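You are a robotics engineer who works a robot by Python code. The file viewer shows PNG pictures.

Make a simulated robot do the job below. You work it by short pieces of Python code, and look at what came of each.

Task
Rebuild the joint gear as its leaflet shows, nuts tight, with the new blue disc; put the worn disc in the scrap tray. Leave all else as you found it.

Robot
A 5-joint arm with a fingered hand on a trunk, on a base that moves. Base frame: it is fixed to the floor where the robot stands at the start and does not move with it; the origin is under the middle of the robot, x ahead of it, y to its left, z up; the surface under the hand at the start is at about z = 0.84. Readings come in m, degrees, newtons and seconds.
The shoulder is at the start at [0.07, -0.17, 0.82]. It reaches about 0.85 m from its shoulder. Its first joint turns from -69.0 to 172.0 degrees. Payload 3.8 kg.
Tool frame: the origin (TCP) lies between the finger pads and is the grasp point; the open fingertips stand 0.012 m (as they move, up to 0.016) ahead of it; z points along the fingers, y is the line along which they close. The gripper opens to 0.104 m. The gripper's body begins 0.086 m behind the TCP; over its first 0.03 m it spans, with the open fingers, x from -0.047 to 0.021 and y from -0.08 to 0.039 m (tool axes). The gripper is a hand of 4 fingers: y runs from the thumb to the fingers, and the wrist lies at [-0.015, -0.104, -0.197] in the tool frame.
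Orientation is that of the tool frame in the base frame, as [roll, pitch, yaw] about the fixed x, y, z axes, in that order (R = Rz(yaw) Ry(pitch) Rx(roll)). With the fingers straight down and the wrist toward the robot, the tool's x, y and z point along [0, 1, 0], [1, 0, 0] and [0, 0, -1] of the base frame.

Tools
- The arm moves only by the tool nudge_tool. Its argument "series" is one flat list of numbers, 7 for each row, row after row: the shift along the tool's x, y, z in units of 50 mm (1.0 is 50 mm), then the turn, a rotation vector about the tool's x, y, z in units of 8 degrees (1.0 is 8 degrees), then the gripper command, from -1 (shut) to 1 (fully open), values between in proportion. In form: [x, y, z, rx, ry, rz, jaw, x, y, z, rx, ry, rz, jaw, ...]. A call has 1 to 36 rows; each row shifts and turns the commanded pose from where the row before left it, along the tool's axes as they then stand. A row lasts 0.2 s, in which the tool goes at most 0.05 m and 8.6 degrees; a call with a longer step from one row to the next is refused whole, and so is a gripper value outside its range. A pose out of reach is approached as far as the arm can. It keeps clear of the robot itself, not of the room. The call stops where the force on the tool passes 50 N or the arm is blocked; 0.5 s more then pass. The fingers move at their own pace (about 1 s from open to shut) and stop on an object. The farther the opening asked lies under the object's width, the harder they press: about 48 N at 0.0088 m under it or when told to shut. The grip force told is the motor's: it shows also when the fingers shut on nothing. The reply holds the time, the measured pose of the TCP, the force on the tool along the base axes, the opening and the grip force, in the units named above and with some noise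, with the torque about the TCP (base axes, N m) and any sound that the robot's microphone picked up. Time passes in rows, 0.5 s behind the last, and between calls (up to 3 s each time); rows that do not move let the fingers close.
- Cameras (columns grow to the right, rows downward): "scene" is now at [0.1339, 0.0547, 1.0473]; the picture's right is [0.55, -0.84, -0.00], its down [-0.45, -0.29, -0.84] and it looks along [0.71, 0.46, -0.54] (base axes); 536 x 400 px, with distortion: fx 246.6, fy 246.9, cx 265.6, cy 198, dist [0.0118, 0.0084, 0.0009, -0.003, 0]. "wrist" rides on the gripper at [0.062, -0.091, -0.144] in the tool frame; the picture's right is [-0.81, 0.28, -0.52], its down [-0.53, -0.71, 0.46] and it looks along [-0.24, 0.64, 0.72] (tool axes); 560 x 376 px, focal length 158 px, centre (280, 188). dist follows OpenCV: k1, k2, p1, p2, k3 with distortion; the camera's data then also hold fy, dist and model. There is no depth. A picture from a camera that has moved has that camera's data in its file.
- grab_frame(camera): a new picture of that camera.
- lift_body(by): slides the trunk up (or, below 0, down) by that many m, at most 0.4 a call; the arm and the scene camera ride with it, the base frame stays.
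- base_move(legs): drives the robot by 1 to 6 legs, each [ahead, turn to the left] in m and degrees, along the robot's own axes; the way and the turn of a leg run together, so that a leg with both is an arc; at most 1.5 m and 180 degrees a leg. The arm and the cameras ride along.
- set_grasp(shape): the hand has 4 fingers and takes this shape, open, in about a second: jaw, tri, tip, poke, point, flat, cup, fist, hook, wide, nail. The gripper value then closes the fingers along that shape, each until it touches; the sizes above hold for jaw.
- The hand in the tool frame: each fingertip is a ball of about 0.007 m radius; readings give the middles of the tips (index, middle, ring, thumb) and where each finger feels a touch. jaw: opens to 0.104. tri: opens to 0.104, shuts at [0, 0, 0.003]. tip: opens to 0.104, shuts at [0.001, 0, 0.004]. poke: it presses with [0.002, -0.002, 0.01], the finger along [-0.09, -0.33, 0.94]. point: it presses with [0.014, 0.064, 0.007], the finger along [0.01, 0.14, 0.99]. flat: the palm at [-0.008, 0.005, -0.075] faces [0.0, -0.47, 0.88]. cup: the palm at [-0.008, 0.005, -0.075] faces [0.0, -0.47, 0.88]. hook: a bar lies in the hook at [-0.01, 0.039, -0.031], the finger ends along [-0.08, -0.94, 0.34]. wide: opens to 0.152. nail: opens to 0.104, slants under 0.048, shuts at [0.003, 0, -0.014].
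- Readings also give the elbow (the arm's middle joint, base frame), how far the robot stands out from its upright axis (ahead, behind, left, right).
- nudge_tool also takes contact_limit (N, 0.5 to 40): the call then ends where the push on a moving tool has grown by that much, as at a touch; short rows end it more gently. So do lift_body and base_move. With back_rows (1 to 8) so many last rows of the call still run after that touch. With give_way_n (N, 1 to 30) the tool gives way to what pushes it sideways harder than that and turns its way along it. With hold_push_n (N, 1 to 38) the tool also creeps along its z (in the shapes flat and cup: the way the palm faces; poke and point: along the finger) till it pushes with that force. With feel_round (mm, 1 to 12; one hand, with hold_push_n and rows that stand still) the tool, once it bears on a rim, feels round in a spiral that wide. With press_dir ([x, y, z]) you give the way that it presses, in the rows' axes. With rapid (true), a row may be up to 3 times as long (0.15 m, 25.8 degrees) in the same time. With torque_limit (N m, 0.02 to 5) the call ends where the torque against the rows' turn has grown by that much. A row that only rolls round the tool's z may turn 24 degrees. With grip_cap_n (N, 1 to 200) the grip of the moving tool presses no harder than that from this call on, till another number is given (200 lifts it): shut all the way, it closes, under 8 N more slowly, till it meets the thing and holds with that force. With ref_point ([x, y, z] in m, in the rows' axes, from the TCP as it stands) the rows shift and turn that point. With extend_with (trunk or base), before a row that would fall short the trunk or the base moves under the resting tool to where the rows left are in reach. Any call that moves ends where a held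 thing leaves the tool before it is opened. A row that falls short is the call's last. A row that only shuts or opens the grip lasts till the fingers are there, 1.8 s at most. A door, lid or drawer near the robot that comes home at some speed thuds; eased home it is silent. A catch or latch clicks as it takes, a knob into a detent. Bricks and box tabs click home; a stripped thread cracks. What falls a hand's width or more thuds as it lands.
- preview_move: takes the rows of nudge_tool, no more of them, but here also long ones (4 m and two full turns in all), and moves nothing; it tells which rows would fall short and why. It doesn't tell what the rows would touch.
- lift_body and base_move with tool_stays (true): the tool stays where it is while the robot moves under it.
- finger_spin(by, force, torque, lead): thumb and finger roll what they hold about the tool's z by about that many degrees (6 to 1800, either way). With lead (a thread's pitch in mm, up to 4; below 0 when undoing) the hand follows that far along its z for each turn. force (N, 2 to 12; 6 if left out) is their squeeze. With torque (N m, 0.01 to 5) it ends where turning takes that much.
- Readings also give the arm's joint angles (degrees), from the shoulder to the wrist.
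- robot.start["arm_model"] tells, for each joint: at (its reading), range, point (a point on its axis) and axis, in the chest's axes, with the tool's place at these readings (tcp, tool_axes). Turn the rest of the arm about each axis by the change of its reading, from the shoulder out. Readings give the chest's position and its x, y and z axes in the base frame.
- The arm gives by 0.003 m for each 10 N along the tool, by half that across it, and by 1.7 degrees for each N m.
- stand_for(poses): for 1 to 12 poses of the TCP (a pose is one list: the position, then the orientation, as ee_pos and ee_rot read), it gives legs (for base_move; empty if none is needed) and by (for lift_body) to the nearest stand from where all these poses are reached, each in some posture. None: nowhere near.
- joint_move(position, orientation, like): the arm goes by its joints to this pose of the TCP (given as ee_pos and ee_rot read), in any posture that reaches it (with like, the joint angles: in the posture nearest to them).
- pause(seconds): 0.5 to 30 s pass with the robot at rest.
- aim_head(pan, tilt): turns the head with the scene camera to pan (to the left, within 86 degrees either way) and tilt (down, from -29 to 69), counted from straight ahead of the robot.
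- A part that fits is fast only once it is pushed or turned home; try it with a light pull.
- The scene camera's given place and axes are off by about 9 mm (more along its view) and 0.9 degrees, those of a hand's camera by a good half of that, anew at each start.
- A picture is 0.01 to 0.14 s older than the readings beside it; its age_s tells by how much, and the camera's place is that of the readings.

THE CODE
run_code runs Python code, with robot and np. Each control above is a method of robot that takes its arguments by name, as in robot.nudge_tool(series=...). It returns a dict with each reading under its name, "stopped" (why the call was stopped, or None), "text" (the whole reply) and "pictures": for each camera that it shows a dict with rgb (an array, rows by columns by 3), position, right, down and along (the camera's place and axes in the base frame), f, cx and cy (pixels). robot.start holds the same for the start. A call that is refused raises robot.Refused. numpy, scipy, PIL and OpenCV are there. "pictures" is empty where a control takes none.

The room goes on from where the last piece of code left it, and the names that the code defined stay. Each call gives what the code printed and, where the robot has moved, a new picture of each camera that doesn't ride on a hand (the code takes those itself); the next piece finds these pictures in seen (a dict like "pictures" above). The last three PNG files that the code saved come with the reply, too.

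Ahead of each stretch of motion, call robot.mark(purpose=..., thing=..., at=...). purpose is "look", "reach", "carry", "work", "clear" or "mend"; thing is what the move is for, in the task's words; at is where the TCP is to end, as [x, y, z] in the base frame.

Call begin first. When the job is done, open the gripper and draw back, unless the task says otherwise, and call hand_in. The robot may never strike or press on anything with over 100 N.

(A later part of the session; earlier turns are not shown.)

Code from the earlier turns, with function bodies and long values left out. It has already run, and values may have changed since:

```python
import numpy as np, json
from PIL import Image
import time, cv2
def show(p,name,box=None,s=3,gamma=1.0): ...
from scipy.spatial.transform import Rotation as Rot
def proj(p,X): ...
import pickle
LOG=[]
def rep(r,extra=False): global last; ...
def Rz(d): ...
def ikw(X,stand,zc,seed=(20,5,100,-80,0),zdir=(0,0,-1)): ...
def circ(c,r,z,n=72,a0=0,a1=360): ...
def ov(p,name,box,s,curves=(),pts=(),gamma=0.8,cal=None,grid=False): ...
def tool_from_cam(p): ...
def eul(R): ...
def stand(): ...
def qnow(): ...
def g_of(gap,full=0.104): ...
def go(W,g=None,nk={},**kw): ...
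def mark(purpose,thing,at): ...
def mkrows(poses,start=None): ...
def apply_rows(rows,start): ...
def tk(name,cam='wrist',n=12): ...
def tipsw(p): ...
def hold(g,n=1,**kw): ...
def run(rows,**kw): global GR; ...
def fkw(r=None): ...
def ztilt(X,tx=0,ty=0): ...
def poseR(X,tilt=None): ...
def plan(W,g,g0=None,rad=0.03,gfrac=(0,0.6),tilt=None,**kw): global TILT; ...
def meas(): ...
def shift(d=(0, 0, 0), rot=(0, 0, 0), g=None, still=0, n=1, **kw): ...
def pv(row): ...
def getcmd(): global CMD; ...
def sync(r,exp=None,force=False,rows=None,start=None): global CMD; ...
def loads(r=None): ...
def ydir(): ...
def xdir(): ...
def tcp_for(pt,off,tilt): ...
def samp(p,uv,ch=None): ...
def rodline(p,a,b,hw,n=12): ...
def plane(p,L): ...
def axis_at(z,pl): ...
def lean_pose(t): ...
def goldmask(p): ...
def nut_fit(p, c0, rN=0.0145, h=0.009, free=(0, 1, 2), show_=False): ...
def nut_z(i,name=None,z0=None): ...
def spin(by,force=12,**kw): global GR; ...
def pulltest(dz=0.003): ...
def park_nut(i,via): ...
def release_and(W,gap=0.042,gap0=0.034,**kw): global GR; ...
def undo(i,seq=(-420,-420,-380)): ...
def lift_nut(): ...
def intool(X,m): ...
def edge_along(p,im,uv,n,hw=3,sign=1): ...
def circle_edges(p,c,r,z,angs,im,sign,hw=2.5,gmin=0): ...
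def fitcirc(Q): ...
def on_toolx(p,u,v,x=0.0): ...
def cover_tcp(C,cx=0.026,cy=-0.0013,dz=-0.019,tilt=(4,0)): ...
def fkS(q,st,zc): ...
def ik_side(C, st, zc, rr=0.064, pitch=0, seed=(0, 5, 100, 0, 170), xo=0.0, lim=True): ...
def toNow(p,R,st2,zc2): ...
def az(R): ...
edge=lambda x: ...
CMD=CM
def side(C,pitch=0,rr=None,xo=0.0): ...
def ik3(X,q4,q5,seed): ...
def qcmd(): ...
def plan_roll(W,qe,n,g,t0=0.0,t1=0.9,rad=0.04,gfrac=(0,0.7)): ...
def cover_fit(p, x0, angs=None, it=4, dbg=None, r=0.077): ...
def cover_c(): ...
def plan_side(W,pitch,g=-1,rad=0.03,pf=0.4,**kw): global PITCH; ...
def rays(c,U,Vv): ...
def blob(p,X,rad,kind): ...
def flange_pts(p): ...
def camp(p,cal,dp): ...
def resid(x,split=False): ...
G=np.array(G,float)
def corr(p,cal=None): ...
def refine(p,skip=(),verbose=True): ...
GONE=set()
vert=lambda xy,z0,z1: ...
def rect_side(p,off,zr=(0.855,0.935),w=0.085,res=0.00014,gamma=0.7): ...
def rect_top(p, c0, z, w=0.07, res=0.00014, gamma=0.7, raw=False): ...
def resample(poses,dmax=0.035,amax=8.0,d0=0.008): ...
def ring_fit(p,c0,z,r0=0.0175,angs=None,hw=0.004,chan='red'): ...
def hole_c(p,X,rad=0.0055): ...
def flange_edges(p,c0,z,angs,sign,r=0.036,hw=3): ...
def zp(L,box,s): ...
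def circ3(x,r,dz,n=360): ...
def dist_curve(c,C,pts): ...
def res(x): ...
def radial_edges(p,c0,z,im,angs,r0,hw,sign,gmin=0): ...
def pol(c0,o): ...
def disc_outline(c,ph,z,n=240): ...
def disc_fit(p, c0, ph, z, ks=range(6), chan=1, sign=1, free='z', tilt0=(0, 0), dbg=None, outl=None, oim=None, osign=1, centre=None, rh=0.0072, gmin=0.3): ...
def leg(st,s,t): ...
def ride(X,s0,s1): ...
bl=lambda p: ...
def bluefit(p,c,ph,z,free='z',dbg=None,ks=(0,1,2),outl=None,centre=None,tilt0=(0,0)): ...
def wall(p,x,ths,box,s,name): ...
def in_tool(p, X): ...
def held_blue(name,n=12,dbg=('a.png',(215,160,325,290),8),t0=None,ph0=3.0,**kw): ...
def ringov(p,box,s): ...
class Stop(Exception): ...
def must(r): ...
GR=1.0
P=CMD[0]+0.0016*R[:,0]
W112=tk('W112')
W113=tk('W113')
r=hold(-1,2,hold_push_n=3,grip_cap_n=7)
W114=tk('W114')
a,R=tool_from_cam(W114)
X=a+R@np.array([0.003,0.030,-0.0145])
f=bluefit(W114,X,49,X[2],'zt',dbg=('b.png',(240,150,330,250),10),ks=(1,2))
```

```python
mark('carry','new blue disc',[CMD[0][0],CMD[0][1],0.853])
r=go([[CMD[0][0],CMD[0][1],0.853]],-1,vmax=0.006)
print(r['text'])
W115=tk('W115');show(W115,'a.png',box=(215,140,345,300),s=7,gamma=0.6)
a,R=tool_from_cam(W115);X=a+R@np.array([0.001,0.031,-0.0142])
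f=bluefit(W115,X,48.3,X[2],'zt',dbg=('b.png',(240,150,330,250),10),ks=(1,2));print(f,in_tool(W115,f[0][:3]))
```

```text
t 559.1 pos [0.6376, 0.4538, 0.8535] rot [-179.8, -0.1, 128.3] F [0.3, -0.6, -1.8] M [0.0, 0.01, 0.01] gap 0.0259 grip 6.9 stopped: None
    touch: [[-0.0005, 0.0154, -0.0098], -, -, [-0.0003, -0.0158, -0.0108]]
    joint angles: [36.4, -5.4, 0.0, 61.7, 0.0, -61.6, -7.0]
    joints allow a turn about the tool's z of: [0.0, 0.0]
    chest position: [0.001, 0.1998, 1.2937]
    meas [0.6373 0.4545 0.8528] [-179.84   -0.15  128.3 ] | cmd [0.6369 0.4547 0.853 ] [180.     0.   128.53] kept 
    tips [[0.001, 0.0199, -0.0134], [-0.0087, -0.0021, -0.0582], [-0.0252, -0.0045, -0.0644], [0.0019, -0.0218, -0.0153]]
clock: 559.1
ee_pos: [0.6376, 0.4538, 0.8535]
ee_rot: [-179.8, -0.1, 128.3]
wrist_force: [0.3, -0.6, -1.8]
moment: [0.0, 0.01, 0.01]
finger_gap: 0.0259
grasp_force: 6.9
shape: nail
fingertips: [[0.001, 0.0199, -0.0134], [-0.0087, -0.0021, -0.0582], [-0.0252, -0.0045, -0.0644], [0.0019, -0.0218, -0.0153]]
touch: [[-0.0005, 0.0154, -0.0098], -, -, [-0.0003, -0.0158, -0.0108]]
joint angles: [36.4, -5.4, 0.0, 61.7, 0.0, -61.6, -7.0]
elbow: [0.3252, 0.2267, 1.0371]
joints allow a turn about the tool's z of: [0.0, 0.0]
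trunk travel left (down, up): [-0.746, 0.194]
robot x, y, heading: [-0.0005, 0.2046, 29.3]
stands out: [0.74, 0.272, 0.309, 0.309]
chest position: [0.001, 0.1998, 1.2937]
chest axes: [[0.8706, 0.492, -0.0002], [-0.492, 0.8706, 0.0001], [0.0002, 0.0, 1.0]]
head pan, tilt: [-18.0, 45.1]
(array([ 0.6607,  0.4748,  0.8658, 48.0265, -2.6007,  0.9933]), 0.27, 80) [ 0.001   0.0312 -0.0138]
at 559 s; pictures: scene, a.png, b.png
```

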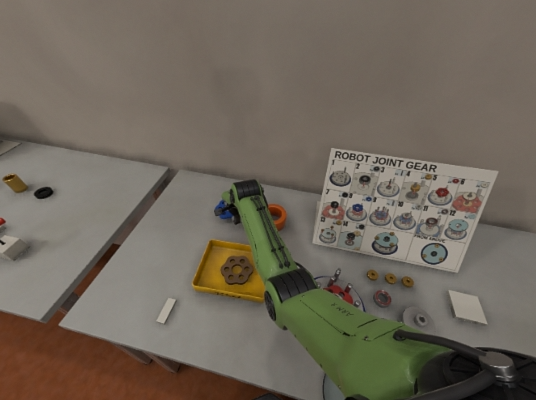

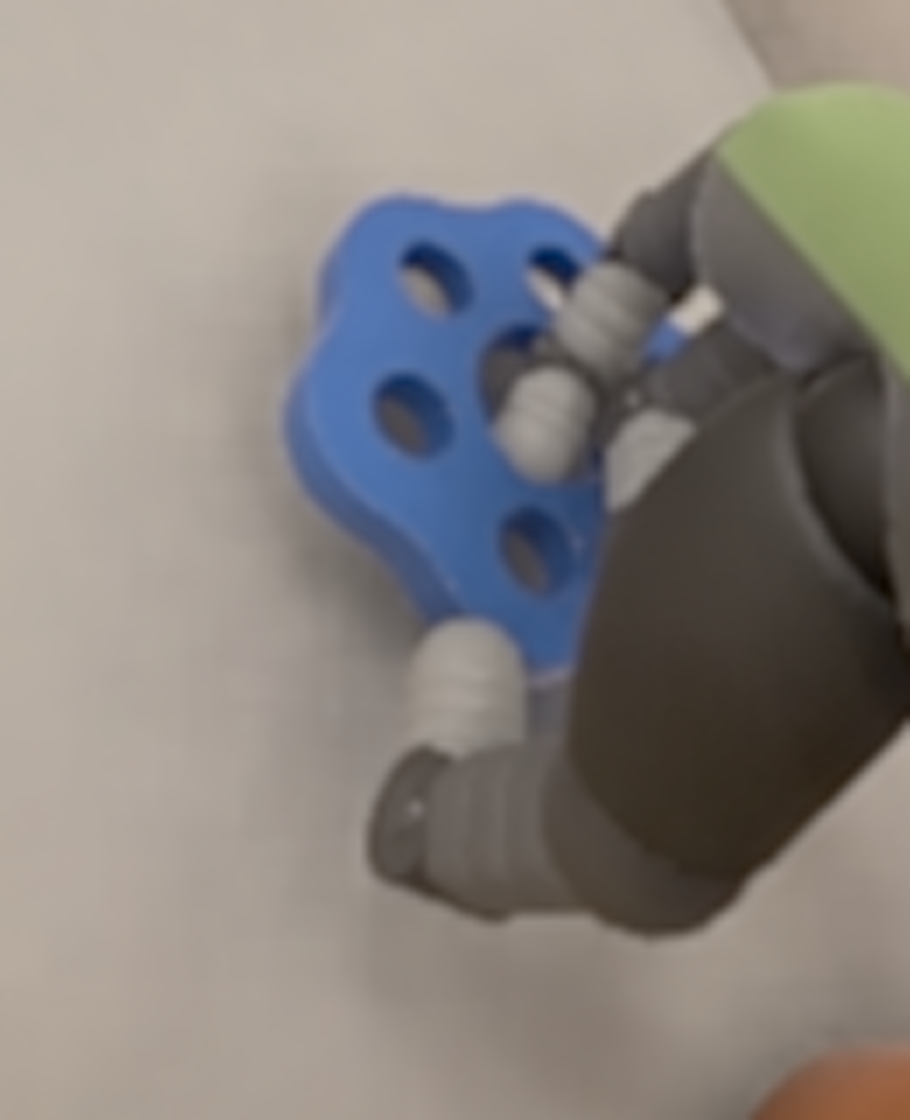

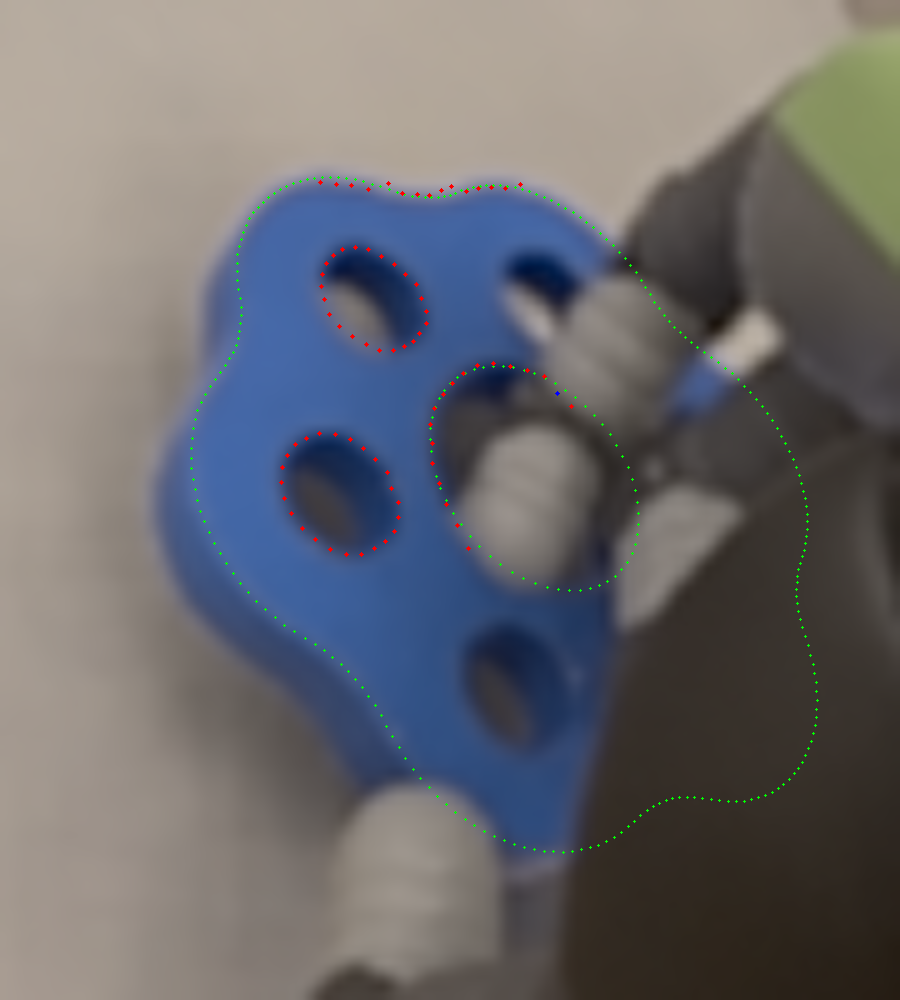

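```python
r=rep(robot.pause(seconds=3))
def held2(name,dbg=('b.png',(240,150,330,250),10),rel=9.7,t0=(0.001,0.0312,-0.014),n=12,ks=(1,2,3)):
    p=tk(name,n=n);a,R=tool_from_cam(p);yaw=eul(R)[2]-90;X=a+R@np.array(t0)
    f=bluefit(p,X,yaw+rel,X[2],'zt',dbg=dbg,ks=ks,centre=yaw+np.arange(20,150,10));x=f[0]
    t=in_tool(p,x[:3]);nrm=R.T@Rot.from_rotvec([x[4],x[5],0],degrees=True).apply([0,0,1.])
    print('   held: tool',np.round(t,4),'rel phase %.2f'%(x[3]-yaw),'normal in tool x,y %.1f %.1f'%tuple(np.degrees(nrm[:2])),f[1:])
    return p,t,x[3]-yaw,nrm
def refit(p,**kw):
    a,R=tool_from_cam(p);yaw=eul(R)[2]-90;X=a+R@np.array((0.001,0.0312,-0.014))
    f=bluefit(p,X,yaw+9.7,X[2],'zt',ks=(1,2,3),centre=yaw+np.arange(20,150,10));x=f[0]
    t=in_tool(p,x[:3]);nrm=R.T@Rot.from_rotvec([x[4],x[5],0],degrees=True).apply([0,0,1.])
    print('   held: tool',np.round(t,4),'rel phase %.2f'%(x[3]-yaw),'normal in tool x,y %.1f %.1f'%tuple(np.degrees(nrm[:2])),f[1:])
refit(W114);refit(W115)
W116,tB,relB,nB=held2('W116')
for h in (29,30,31,32,33,34):
    ok,q,R=ikw([0.3733,0.1064,0.90],(-0.2714,-0.0116,h),1.2936,seed=qnow(),zdir=(0,0,-1));print(h,ok,np.round(q,1),np.round(eul(R),1))
```

```text
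t 562.1 pos [0.6378, 0.4539, 0.8535] rot [-179.8, -0.1, 128.3] F [-0.5, -0.5, -0.4] M [-0.03, 0.06, 0.03] gap 0.0259 grip 7.3 stopped: None
    mean force: [-0.2, 0.05, -1.1]
    touch: [[0.0, 0.0154, -0.0098], -, -, [-0.0007, -0.0166, -0.0111]]
    joint angles: [36.4, -5.4, 0.0, 61.7, 0.0, -61.6, -7.0]
    chest position: [0.0011, 0.1998, 1.2937]
   held: tool [ 0.001   0.031  -0.0145] rel phase 9.95 normal in tool x,y 0.2 0.2 (0.21, 95)
   held: tool [ 0.0006  0.0319 -0.013 ] rel phase 9.63 normal in tool x,y 2.0 1.7 (0.22, 95)
   held: tool [ 0.0006  0.032  -0.0129] rel phase 9.57 normal in tool x,y 1.9 1.6 (0.24, 95)
29 True [ 26.3   5.7  88.7 -78.4   8.6] [180.    0.  109.6]
30 True [ 25.7   6.9  89.5 -78.8  10.4] [180.    0.  108.7]
31 True [ 25.1   8.1  90.3 -79.3  12.3] [180.    0.  107.7]
32 True [ 24.5   9.3  91.  -79.7  14.2] [180.    0.  106.7]
33 True [ 23.9  10.5  91.7 -80.1  16.1] [180.    0.  105.7]
34 True [ 23.3  11.7  92.4 -80.6  18.1] [180.    0.  104.7]
at 562 s; pictures: scene, b.png
```

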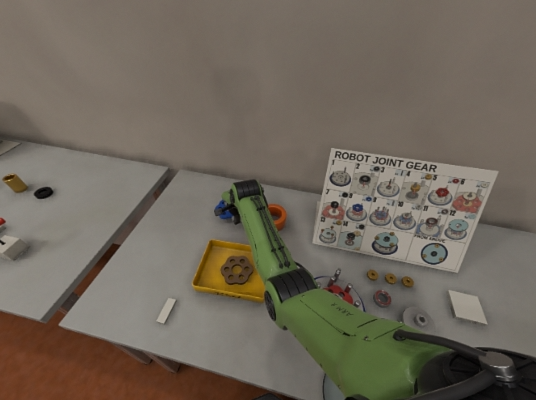

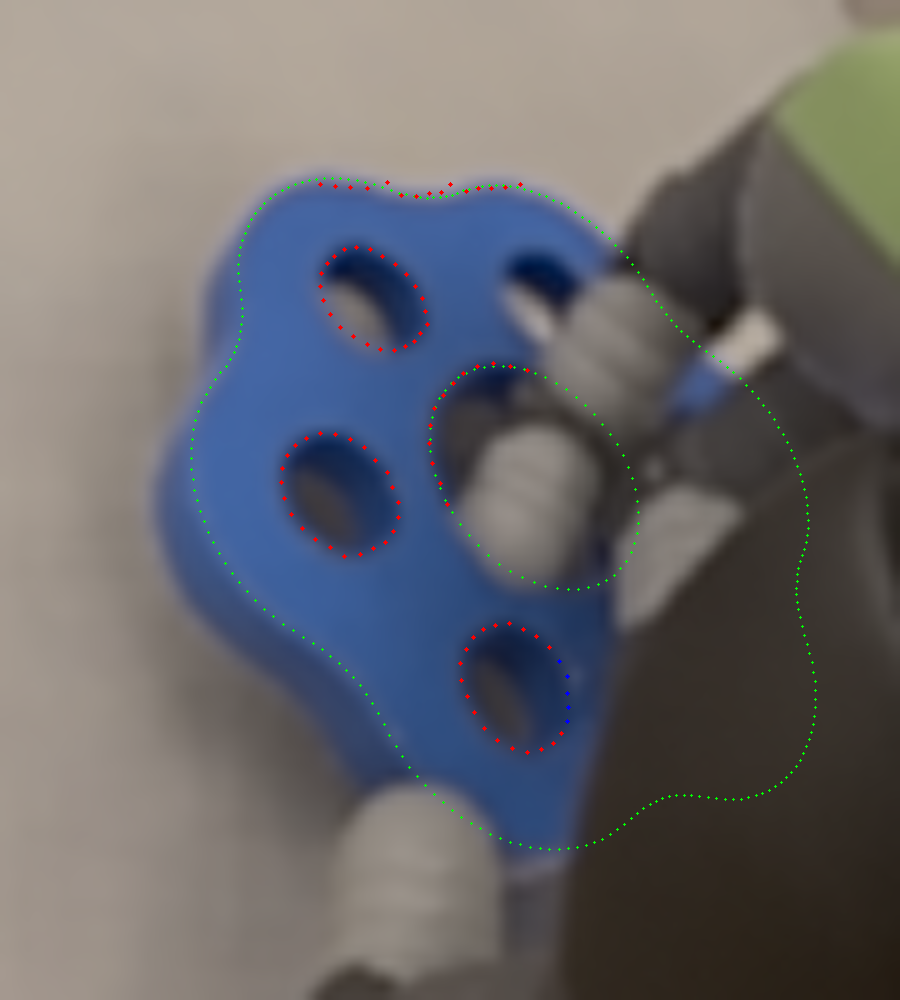

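```python
def level_pose(C,st,zc,t=(0.0012,0.0308,-0.0158),n=(0.033,0.028)):
    # tool pose that holds the disc level with its top centre at C
    R=Rz(108)@np.diag([1,-1,-1.])
    for i in range(4):
        zd=-np.array([0,0,1.])+n[0]*R[:,0]+n[1]*R[:,1];zd/=np.linalg.norm(zd)
        P=np.array(C)-R@np.array(t);ok,q,R=ikw(P,st,zc,seed=qnow(),zdir=zd)
    return ok,P,R,q
for h in (29,30,31,32):
    ok,P,R,q=level_pose([0.4026,0.1172,0.915],(-0.2714,-0.0116,h),1.2936);print(h,ok,P,np.round(eul(R),2),np.round(q,1))
from scipy.optimize import fsolve
s0=stand()[0];print(s0)
def two(x,tgt):
    a=leg(s0,x[0],x[1]);b=leg(a,x[0],tgt[2]-a[2]);return [b[0]-tgt[0],b[1]-tgt[1]]
tg=(-0.2714,-0.0116,30.5);x=fsolve(two,[-0.17,15],args=(tg,));print(x,leg(s0,*x),tg[2]-leg(s0,*x)[2])
print([ (l['robot x, y, heading'],l['chest position']) for l in LOG if 'robot x, y, heading' in l][-22:][::2])
```

```text
29 True [0.3738 0.1075 0.8983] [178.39  -1.89 107.44] [ 25.1   5.9  89.5 -76.4  11.6]
30 True [0.3737 0.1079 0.8983] [178.39  -1.89 106.66] [ 24.5   7.   90.3 -76.8  13.3]
31 True [0.3736 0.1083 0.8983] [178.39  -1.89 105.85] [ 24.    8.2  91.  -77.2  15. ]
32 True [0.3735 0.1087 0.8983] [178.39  -1.89 105.03] [ 23.4   9.3  91.8 -77.6  16.8]
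(0.0011, 0.1998, np.float64(29.47198540053248))
[-0.173  16.1491] (np.float64(-0.1355962958600649), np.float64(0.09473275231905882), np.float64(45.621078279696164)) -15.121078279696164
[([-0.0002, 0.2003, 39.4], [0.0003, 0.1988, 1.2942]), ([-0.0002, 0.2003, 39.4], [0.0005, 0.1994, 1.294]), ([-0.0002, 0.2003, 39.4], [0.0012, 0.2006, 1.2941]), ([-0.0005, 0.2046, 29.3], [0.0011, 0.2006, 1.2941]), ([-0.0005, 0.2046, 29.3], [0.001, 0.2006, 1.2941]), ([-0.0005, 0.2046, 29.3], [-0.0004, 0.2003, 1.2925]), ([-0.0005, 0.2046, 29.3], [0.0004, 0.2005, 1.2936]), ([-0.0005, 0.2046, 29.3], [0.0003, 0.2004, 1.2936]), ([-0.0005, 0.2046, 29.3], [0.0003, 0.2005, 1.2936]), ([-0.0005, 0.2046, 29.3], [0.0005, 0.2005, 1.2936]), ([-0.0005, 0.2046, 29.3], [0.001, 0.1998, 1.2937])]
at 562 s; pictures: none, as the robot has not moved
```

```python
tg=(-0.2714,-0.0116,27.9);x=fsolve(two,[-0.17,15],args=(tg,));mid=leg(s0,*x);legs=[[float(x[0]),float(x[1])],[float(x[0]),float(tg[2]-mid[2])]]
up=np.array([0.634,0.447,0.958]);end=ride(up,s0,tg);print(legs,ride(up,s0,mid),end)
mark('carry','new blue disc',end)
r=must(go([[0.6369,0.4547,0.90],up],-1,vmax=0.02))
assert r['finger_gap']>0.024
r=rep(robot.base_move(legs=legs));sync(r)
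W117,tB,relB,nB=held2('W117');show(W117,'a.png',s=2.5,gamma=0.8);print(stand())
```

```text
[[-0.17317825187480154, 17.448911415928148], [-0.17317825187480154, -19.020896816460628]] [0.3952 0.5187 0.958 ] [0.368  0.2181 0.958 ]
t 563.7 pos [0.6351, 0.4459, 0.9586] rot [179.6, 0.1, 128.7] F [-0.3, -0.3, -1.6] M [0.0, 0.03, -0.02] gap 0.0257 grip 7.3 stopped: None
    touch: [[-0.0001, 0.0153, -0.0114], -, -, [0.0, -0.0165, -0.0105]]
    joint angles: [39.2, -5.6, 0.0, 78.3, 0.0, -80.6, -7.3]
    joints allow a turn about the tool's z of: [0.0, 0.0]
    chest position: [0.001, 0.1998, 1.2937]
    meas [0.6346 0.4469 0.9585] [179.68   0.09 128.77] | cmd [0.634 0.447 0.958] [180.     0.   128.79] kept 
    tips [[0.001, 0.0199, -0.0134], [-0.0087, -0.0021, -0.0582], [-0.0252, -0.0045, -0.0644], [0.0019, -0.0218, -0.0153]]
t 566.6 pos [0.3651, 0.2185, 0.9588] rot [179.8, 0.1, 127.3] F [-0.7, -0.1, -1.3] M [-0.01, 0.05, 0.01] gap 0.0256 grip 6.9 stopped: None
    touch: [[-0.0005, 0.0148, -0.0111], -, -, [-0.0007, -0.0157, -0.0112]]
    joint angles: [39.3, -5.6, 0.0, 78.0, 0.0, -80.6, -7.2]
    chest position: [-0.273, -0.0133, 1.2934]
    meas [0.3657 0.219  0.9587] [179.83   0.06 127.37] | cmd [0.367  0.2199 0.958 ] [179.93   0.07 127.43] read 
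    tips [[0.001, 0.0199, -0.0134], [-0.0087, -0.0021, -0.0582], [-0.0252, -0.0045, -0.0644], [0.0019, -0.0218, -0.0153]]
   held: tool [ 0.0012  0.031  -0.011 ] rel phase 9.87 normal in tool x,y -4.4 1.6 (0.51, 100)
((-0.273, -0.0133, np.float64(28.120685904831284)), 1.2934)
at 567 s; pictures: scene, b.png, a.png
```

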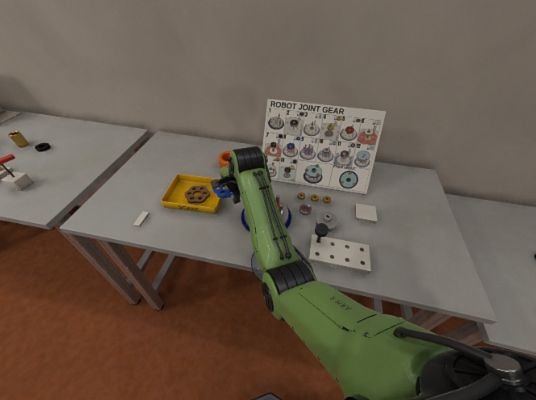

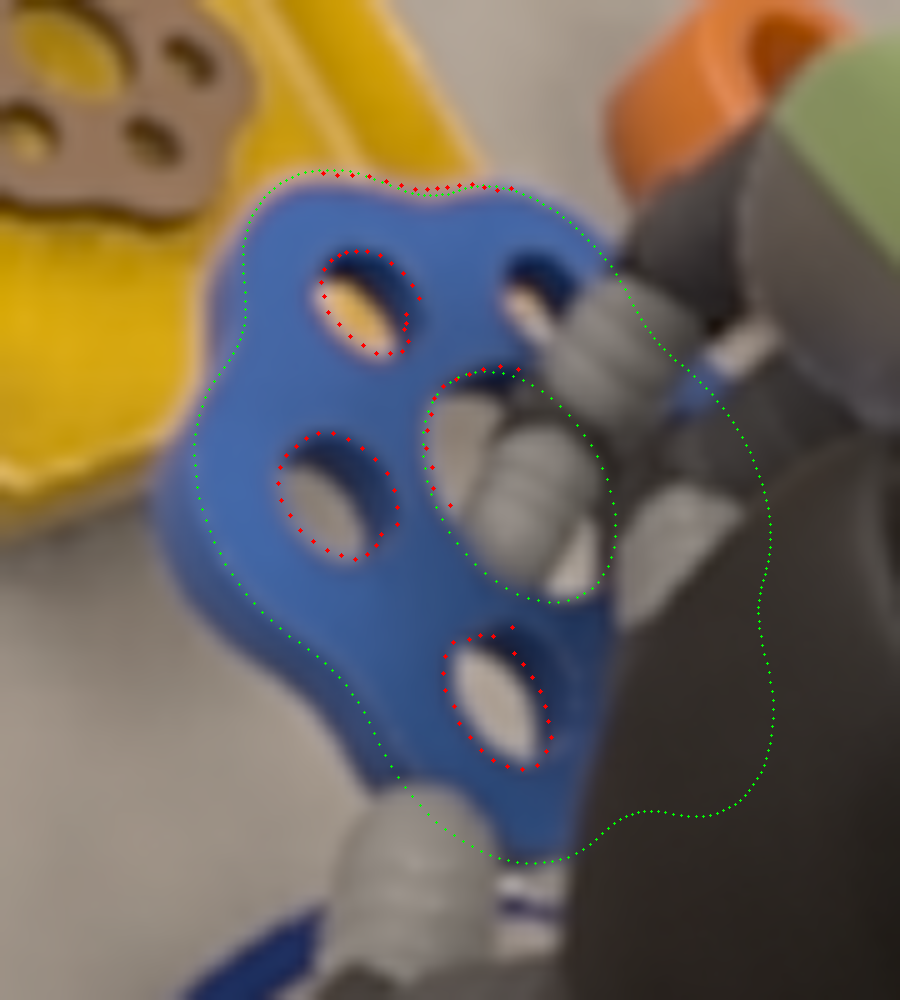

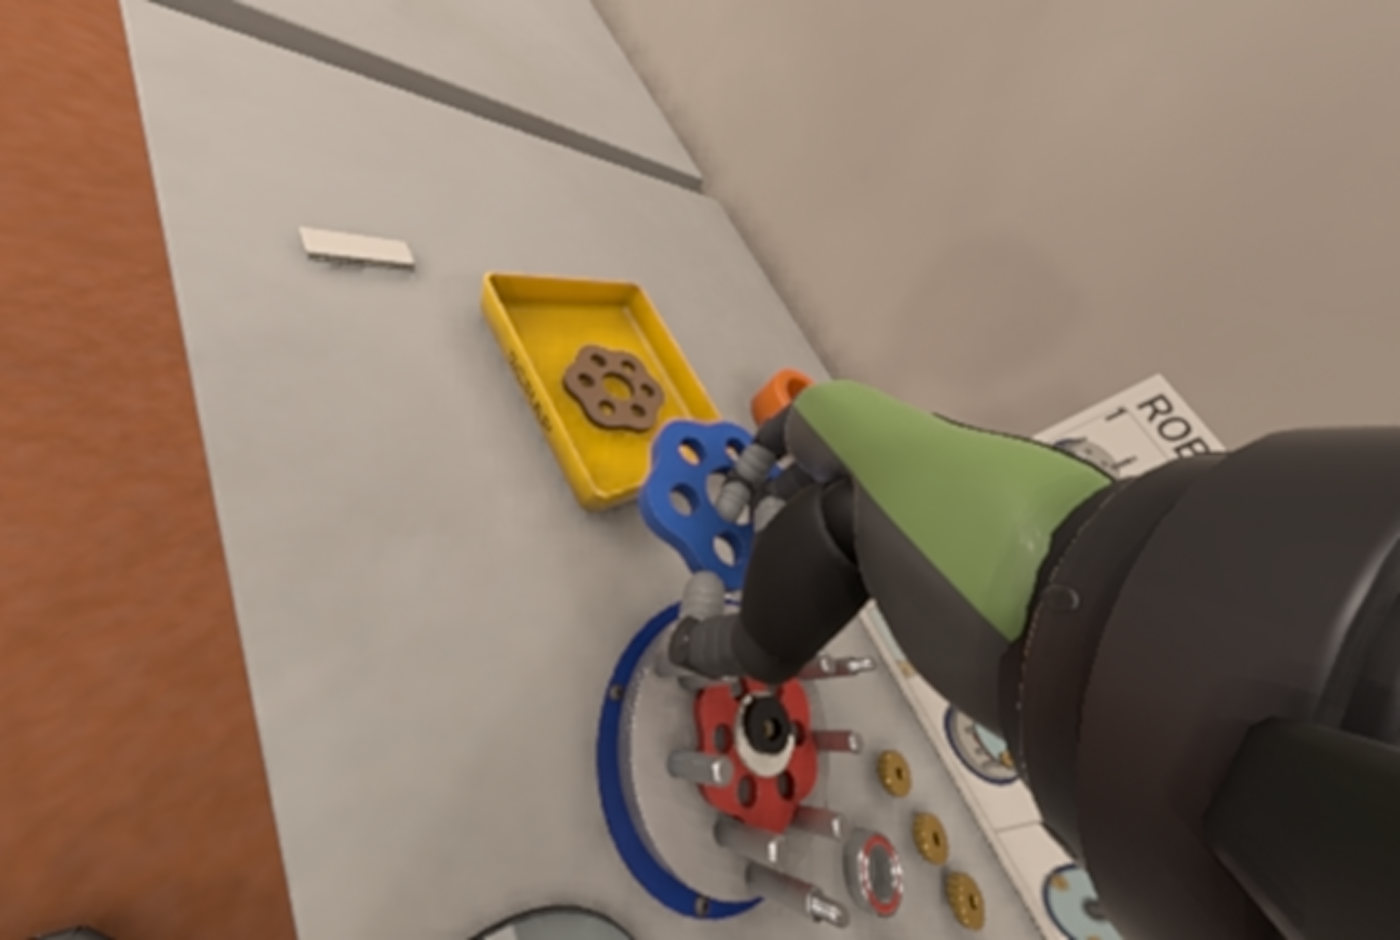

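```python
GONE.add('blue');refine(W117)
PIN=[(G[0]+0.0498*np.cos(np.radians(10.4+k*360/7)),G[1]+0.0498*np.sin(np.radians(10.4+k*360/7))) for k in range(7)]
cur=[circ(p_,0.006,0.911,24) for p_ in PIN]+[circ((0.4028,0.1173),0.0148,0.894,50),circ(G,0.005,0.894,20),circ(G,0.02,0.884,60)]
ov(W117,'a.png',(255,250,365,376),9,curves=cur,gamma=0.6)
Image.fromarray(rect_top(W117,G,0.894,w=0.03,res=0.00007,gamma=0.5)).save('b.png')
```

```text
refine 7 2 [ 0.57  0.16 -0.44 -1.32  0.08 -0.38] rms 0.74
at 567 s; pictures: a.png, b.png
```

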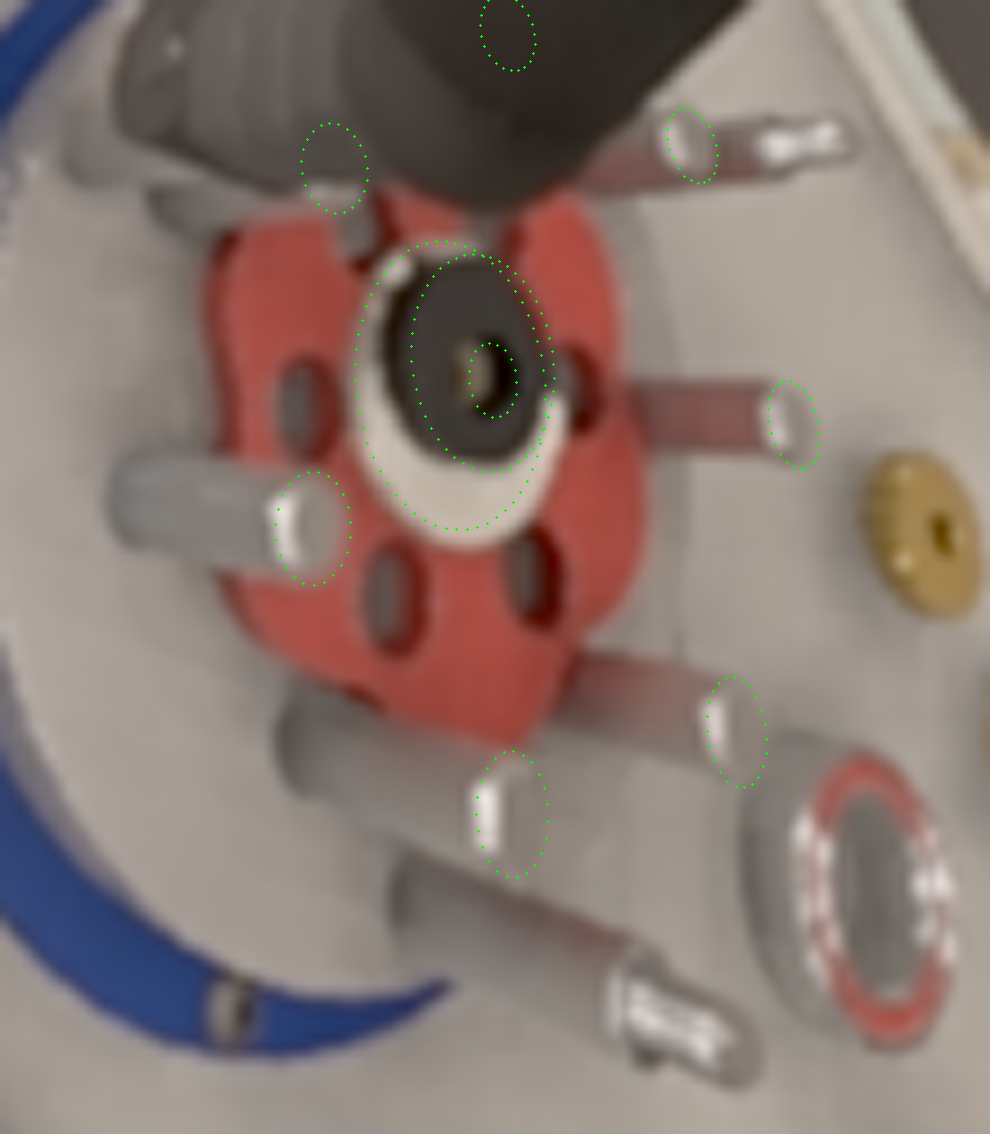

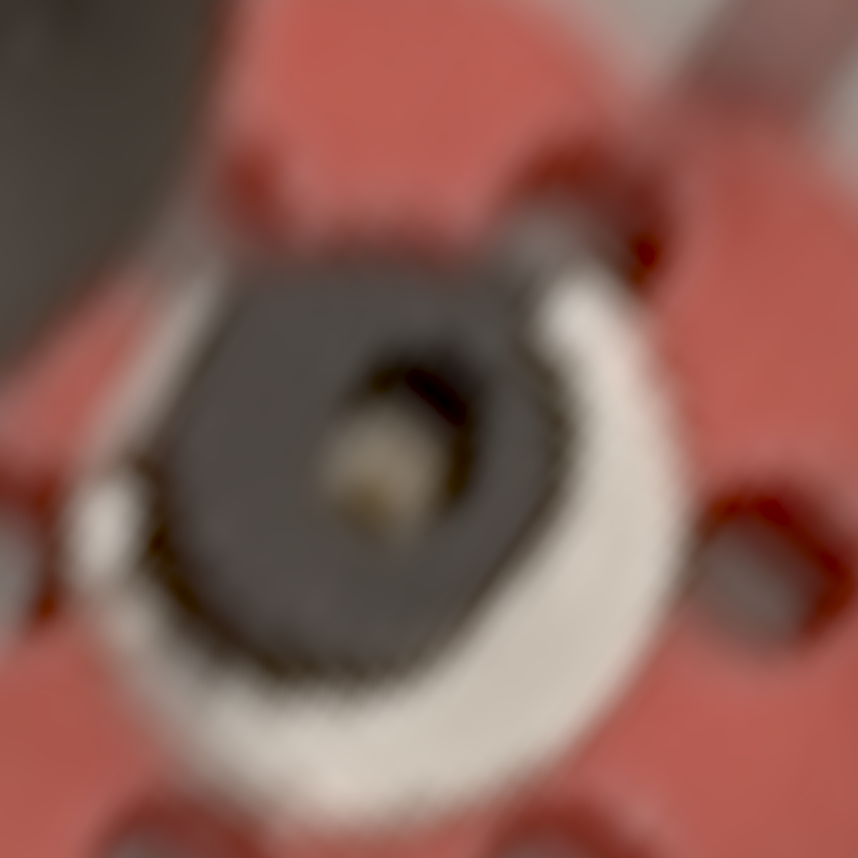

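```python
import glob,os
fs=sorted(glob.glob('pic_W*.pkl'),key=os.path.getmtime)
for fn in fs[-32:]:
    p=pickle.load(open(fn,'rb'));print(fn,p['r']['clock'],p['r']['ee_pos'],p['r']['ee_rot'],p['r']['shape'],p['r']['finger_gap'])
```

```text
pic_W86.pkl 469.6 [0.405, -0.0909, 0.8982] [-179.9, -0.2, 78.4] tip 0.0173
pic_W87.pkl 470.9 [0.4056, -0.0902, 0.8975] [-179.9, -0.3, 78.4] tip 0.0
pic_W88.pkl 474.7 [0.4259, 0.0498, 0.9694] [179.9, 0.0, 101.9] tip 0.0822
pic_W89.pkl 476.1 [0.4023, 0.1178, 0.9265] [179.9, 0.1, 113.9] tip 0.0923
pic_W90.pkl 482.2 [0.4008, 0.1176, 0.8938] [179.9, 0.1, 113.9] tip 0.0923
pic_W91.pkl 488.0 [0.4008, 0.1181, 0.8935] [179.9, 0.1, 113.9] tip 0.0852
pic_W92.pkl 489.1 [0.3999, 0.1194, 0.8979] [179.9, 0.1, 113.9] tip 0.0852
pic_W93.pkl 490.1 [0.3998, 0.1224, 0.8982] [-179.9, 0.0, 114.3] tip 0.0852
pic_W94.pkl 491.5 [0.3996, 0.123, 0.9117] [180.0, -0.1, 114.4] tip 0.0852
pic_W95.pkl 493.6 [0.3996, 0.123, 0.9608] [180.0, -0.1, 114.4] tip 0.0852
pic_W96.pkl 495.5 [0.4397, 0.384, 0.9595] [179.9, -0.2, 131.5] tip 0.0852
pic_W97.pkl 498.5 [0.4475, 0.3901, 0.8552] [-180.0, -0.1, 131.5] tip 0.0852
pic_W98.pkl 504.9 [0.4465, 0.3906, 0.9363] [179.9, 0.0, 131.4] tip 0.0915
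pic_W99.pkl 512.4 [0.6194, 0.5096, 0.9355] [180.0, 0.0, 129.5] tip 0.0915
pic_W100.pkl 521.5 [0.6588, 0.4794, 0.8722] [-179.7, 0.0, 122.5] tip 0.0915
pic_W101.pkl 528.9 [0.6634, 0.4824, 0.85] [-179.7, 0.0, 122.5] tip 0.0919
pic_W102.pkl 530.1 [0.6633, 0.4821, 0.8632] [-180.0, -0.1, 122.5] tip 0.0128
pic_W103.pkl 534.1 [0.7024, 0.3623, 0.8623] [-179.8, 0.0, 112.6] tip 0.0
pic_W104.pkl 536.6 [0.6616, 0.4829, 0.8655] [180.0, 0.0, 129.5] tip 0.1019
pic_W105.pkl 538.9 [0.6611, 0.481, 0.852] [179.9, 0.3, 129.2] tip 0.093
pic_W106.pkl 541.2 [0.6622, 0.4808, 0.8521] [179.6, 0.2, 129.2] tip 0.0925
pic_W107.pkl 542.7 [0.6616, 0.4801, 0.8557] [180.0, 0.2, 129.3] tip 0.0924
pic_W108.pkl 544.6 [0.6616, 0.4801, 0.8609] [-179.9, 0.2, 129.2] tip 0.0116
pic_W109.pkl 547.1 [0.6646, 0.4806, 0.883] [-179.9, 0.2, 129.3] nail 0.0952
pic_W110.pkl 552.5 [0.6379, 0.4526, 0.8685] [-179.6, -0.1, 128.2] nail 0.0424
pic_W111.pkl 552.5 [0.6379, 0.4526, 0.8685] [-179.6, -0.1, 128.2] nail 0.0424
pic_W112.pkl 555.2 [0.6365, 0.4541, 0.8378] [179.9, 0.1, 128.2] nail 0.0376
pic_W113.pkl 556.2 [0.6365, 0.4541, 0.8333] [179.9, 0.1, 128.3] nail 0.0373
pic_W114.pkl 557.9 [0.6371, 0.4548, 0.8327] [179.8, 0.1, 128.2] nail 0.0263
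pic_W115.pkl 559.1 [0.6376, 0.4538, 0.8535] [-179.8, -0.1, 128.3] nail 0.0259
pic_W116.pkl 562.1 [0.6378, 0.4539, 0.8535] [-179.8, -0.1, 128.3] nail 0.0259
pic_W117.pkl 566.6 [0.3651, 0.2185, 0.9588] [179.8, 0.1, 127.3] nail 0.0256
at 567 s; pictures: none, as the robot has not moved
```

```python
ims=[]
for nm in ('W95','W96','W98'):
    p=pickle.load(open('pic_%s.pkl'%nm,'rb'));refine(p);globals()[nm]=p
    u=proj(corr(p),[G[0],G[1],0.885])[0];print(nm,u)
    b=(int(u[0])-30,max(0,int(u[1])-30),int(u[0])+30,int(u[1])+30)
    a=ov(p,None,b,8,curves=[circ((0.4028,0.1173),0.0148,0.894,50),circ(G,0.005,0.894,20),circ(G,0.02,0.884,60)],gamma=0.6)
    o=np.zeros((480,480,3),np.uint8);o[:a.shape[0],:a.shape[1]]=a;ims.append(o)
Image.fromarray(np.hstack(ims)).save('a.png')
p=W117;a=p['rgb'].astype(float)
for z in (0.882,0.884,0.886):
    o=radial_edges(p,G,z,a[...,2]+a[...,1],np.arange(-190,-20,8),0.021,0.005,-1)
    Q=np.c_[G[0]+o[:,1]*np.cos(np.radians(o[:,0])),G[1]+o[:,1]*np.sin(np.radians(o[:,0]))]
    print(z,fitcirc(Q),np.round(o[:,1]*1000,1))
ov(W117,'b.png',(285,270,330,320),20,gamma=0.5)
```

```text
refine 12 2 [ 0.87 -0.31 -0.56  0.03  0.18 -0.16] rms 0.52
W95 [259.6046 241.4843]
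   refine 0 0 [0. 0. 0. 0. 0. 0.] rms 0.0
W96 [332.3041 537.5569]
Traceback (most recent call last):
  File "code166", line 6, in <module>
    a=ov(p,None,b,8,curves=[circ((0.4028,0.1173),0.0148,0.894,50),circ(G,0.005,0.894,20),circ(G,0.02,0.884,60)],gamma=0.6)
  File "code15", line 7, in ov
    a=np.clip(cv2.resize(a.astype(np.float32),None,fx=s,fy=s,interpolation=cv2.INTER_CUBIC),0,255).astype(np.uint8).copy()
              ~~~~~~~~~~^^^^^^^^^^^^^^^^^^^^^^^^^^^^^^^^^^^^^^^^^^^^^^^^^^^^^^^^^^^^^^^^^^^
cv2.error: OpenCV(4.12.0) /io/opencv/modules/imgproc/src/resize.cpp:4208: error: (-215:Assertion failed) !ssize.empty() in function 'resize'
at 567 s; pictures: none, as the robot has not moved
```

```python
ov(W95,'a.png',(230,210,290,275),14,curves=[circ((0.4028,0.1173),0.0148,0.894,50),circ(G,0.005,0.894,20),circ(G,0.02,0.884,60)],gamma=0.6)
for p,an in ((W117,np.arange(-190,-20,8)),(W95,np.arange(130,330,8))):
  a=p['rgb'].astype(float)
  for z in (0.882,0.884,0.886):
    o=radial_edges(p,G,z,a[...,2]+a[...,1],an,0.021,0.005,-1)
    Q=np.c_[G[0]+o[:,1]*np.cos(np.radians(o[:,0])),G[1]+o[:,1]*np.sin(np.radians(o[:,0]))]
    print(z,fitcirc(Q),np.round(o[:,1]*1000,1))
ov(W117,'b.png',(285,270,330,320),20,gamma=0.5)
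```

```text
0.882 (array([0.4048, 0.1124, 0.0222]), np.float64(0.0015488134499463577)) [20.  20.3 20.  19.2 20.5 20.7 21.  21.7 22.  22.5 22.8 23.2 23.8 24.5 24.3 24.7 24.7 25.7 25.7 25.7 20.  19.8]
0.884 (array([0.4046, 0.1146, 0.0235]), np.float64(0.00036489627442633547)) [21.2 21.5 20.8 21.7 21.2 21.2 21.7 21.8 22.  22.2 22.3 22.7 23.2 23.3 23.2 23.3 23.2 24.  24.3 25.7 25.7 25.3]
0.886 (array([0.4032, 0.1154, 0.0231]), np.float64(0.00046523815296085674)) [22.5 22.5 21.3 22.2 21.8 21.8 22.  21.8 21.8 21.8 21.8 22.  22.2 22.  21.8 21.8 21.7 22.3 22.5 24.2 24.3 23.3]
0.882 (array([0.4055, 0.1137, 0.0231]), np.float64(0.0009560979261366946)) [20.2 20.  20.3 20.3 20.3 20.7 20.8 19.2 21.  20.3 20.8 20.8 21.  21.3 20.7 25.7 23.7 22.  22.2 23.7 25.7 25.7 25.7 25.7 25. ]
0.884 (array([0.4051, 0.114 , 0.0234]), np.float64(0.0010495658817902631)) [21.  20.8 21.  21.2 21.2 21.5 21.7 20.  21.7 20.5 21.5 21.2 21.7 21.5 20.7 25.7 23.  21.5 21.8 24.  25.7 25.5 25.2 25.7 23.8]
0.886 (array([0.4047, 0.1145, 0.0237]), np.float64(0.001412366811302839)) [21.7 21.5 21.7 22.  22.  22.3 22.5 20.8 22.3 20.8 22.  21.7 22.  21.3 17.5 25.2 21.7 21.2 21.7 23.7 25.2 24.5 25.7 25.7 22.8]
at 567 s; pictures: a.png, b.png
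```

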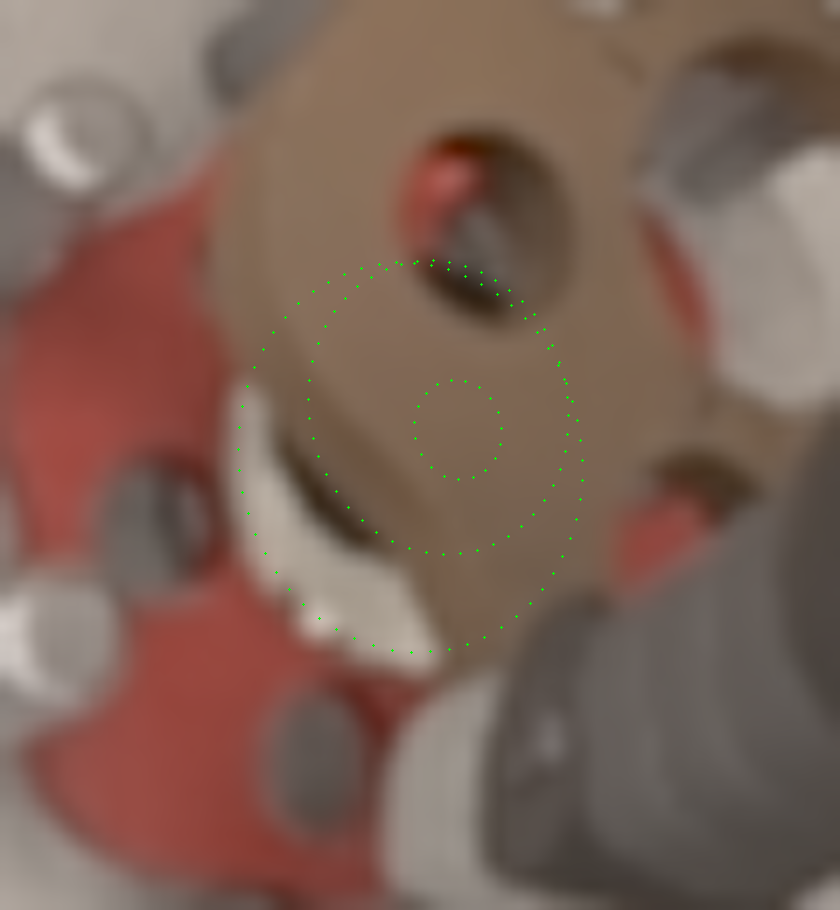

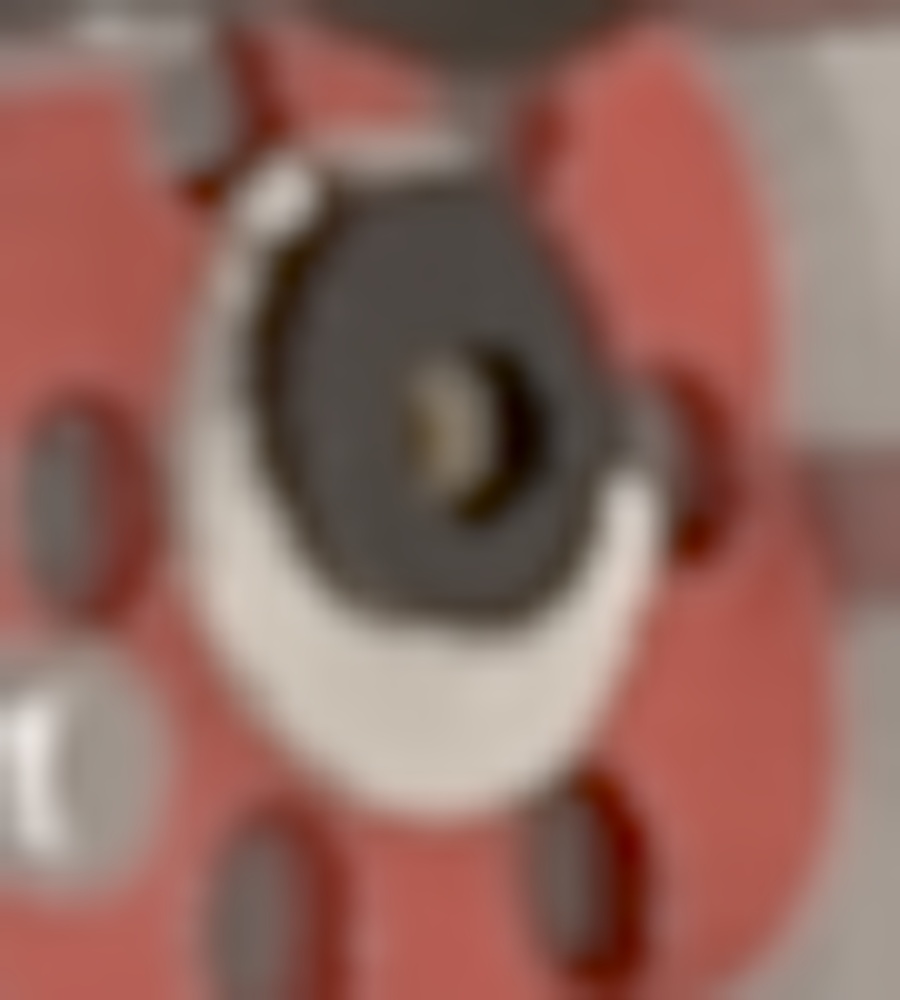

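```python
def held3(p,dbg=None,t0=(0.0006,0.032,-0.013),rel=9.6,n0=(0.033,0.028),free='zt'):
    a,R=tool_from_cam(p);yaw=eul(R)[2]-90;X=a+R@np.array(t0)
    nw=R@np.array([n0[0],n0[1],-1.]);tl=(np.degrees(-nw[1]),np.degrees(nw[0]))
    im=p['rgb'].astype(float)[...,2]
    f=disc_fit(p,X,yaw+rel,X[2],ks=[(0,yaw-10,yaw+75),(1,yaw-100,yaw+65),(2,yaw-105,yaw+65),(3,yaw-105,yaw+65)],chan=im,free=free,tilt0=tl,dbg=dbg,centre=yaw+np.arange(25,70,8))
    x=f[0];t=in_tool(p,x[:3]);nrm=R.T@Rot.from_rotvec([x[4],x[5],0],degrees=True).apply([0,0,1.])
    print('   held3: tool',np.round(t,4),'rel %.2f'%(x[3]-yaw),'normal x,y %.1f %.1f'%tuple(np.degrees(nrm[:2])),f[1:])
    return t,x[3]-yaw,nrm
for p in (W114,W115,W116): held3(p)
held3(W117,dbg=('a.png',(240,150,330,250),10))
d=np.abs(W117['rgb']-W116['rgb']);A=np.dstack([W117['rgb'][...,2],W116['rgb'][...,2],W116['rgb'][...,2]])[150:250,240:330]
Image.fromarray(np.clip(cv2.resize(A.astype(np.float32),None,fx=10,fy=10,interpolation=cv2.INTER_CUBIC)*1.3,0,255).astype(np.uint8)).save('b.png')
st,zc=stand()
for z in (0.95,0.924,0.904): 
    ok,P,R,q=level_pose([0.4026,0.1172,z],st,zc);print(ok,P,np.round(eul(R),2),np.round(q,1))
```

```text
held3: tool [ 0.001   0.0312 -0.0143] rel 10.12 normal x,y 0.0 0.4 (0.09, 44)
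   held3: tool [ 0.0005  0.0324 -0.0124] rel 9.83 normal x,y 0.8 1.9 (0.14, 45)
   held3: tool [ 0.0007  0.032  -0.0127] rel 9.83 normal x,y 0.9 1.9 (0.14, 45)
   held3: tool [ 0.0001  0.0338 -0.0105] rel 10.09 normal x,y 0.5 1.5 (0.34, 47)
True [0.3739 0.1072 0.9333] [178.39  -1.89 107.98] [ 28.2   4.9  92.2 -82.   10. ]
True [0.374  0.1071 0.9073] [178.39  -1.89 108.19] [ 26.5   4.8  89.4 -77.5   9.9]
True [0.374  0.107  0.8873] [178.39  -1.89 108.36] [ 25.4   4.7  86.9 -73.9   9.9]
at 567 s; pictures: a.png, b.png
```

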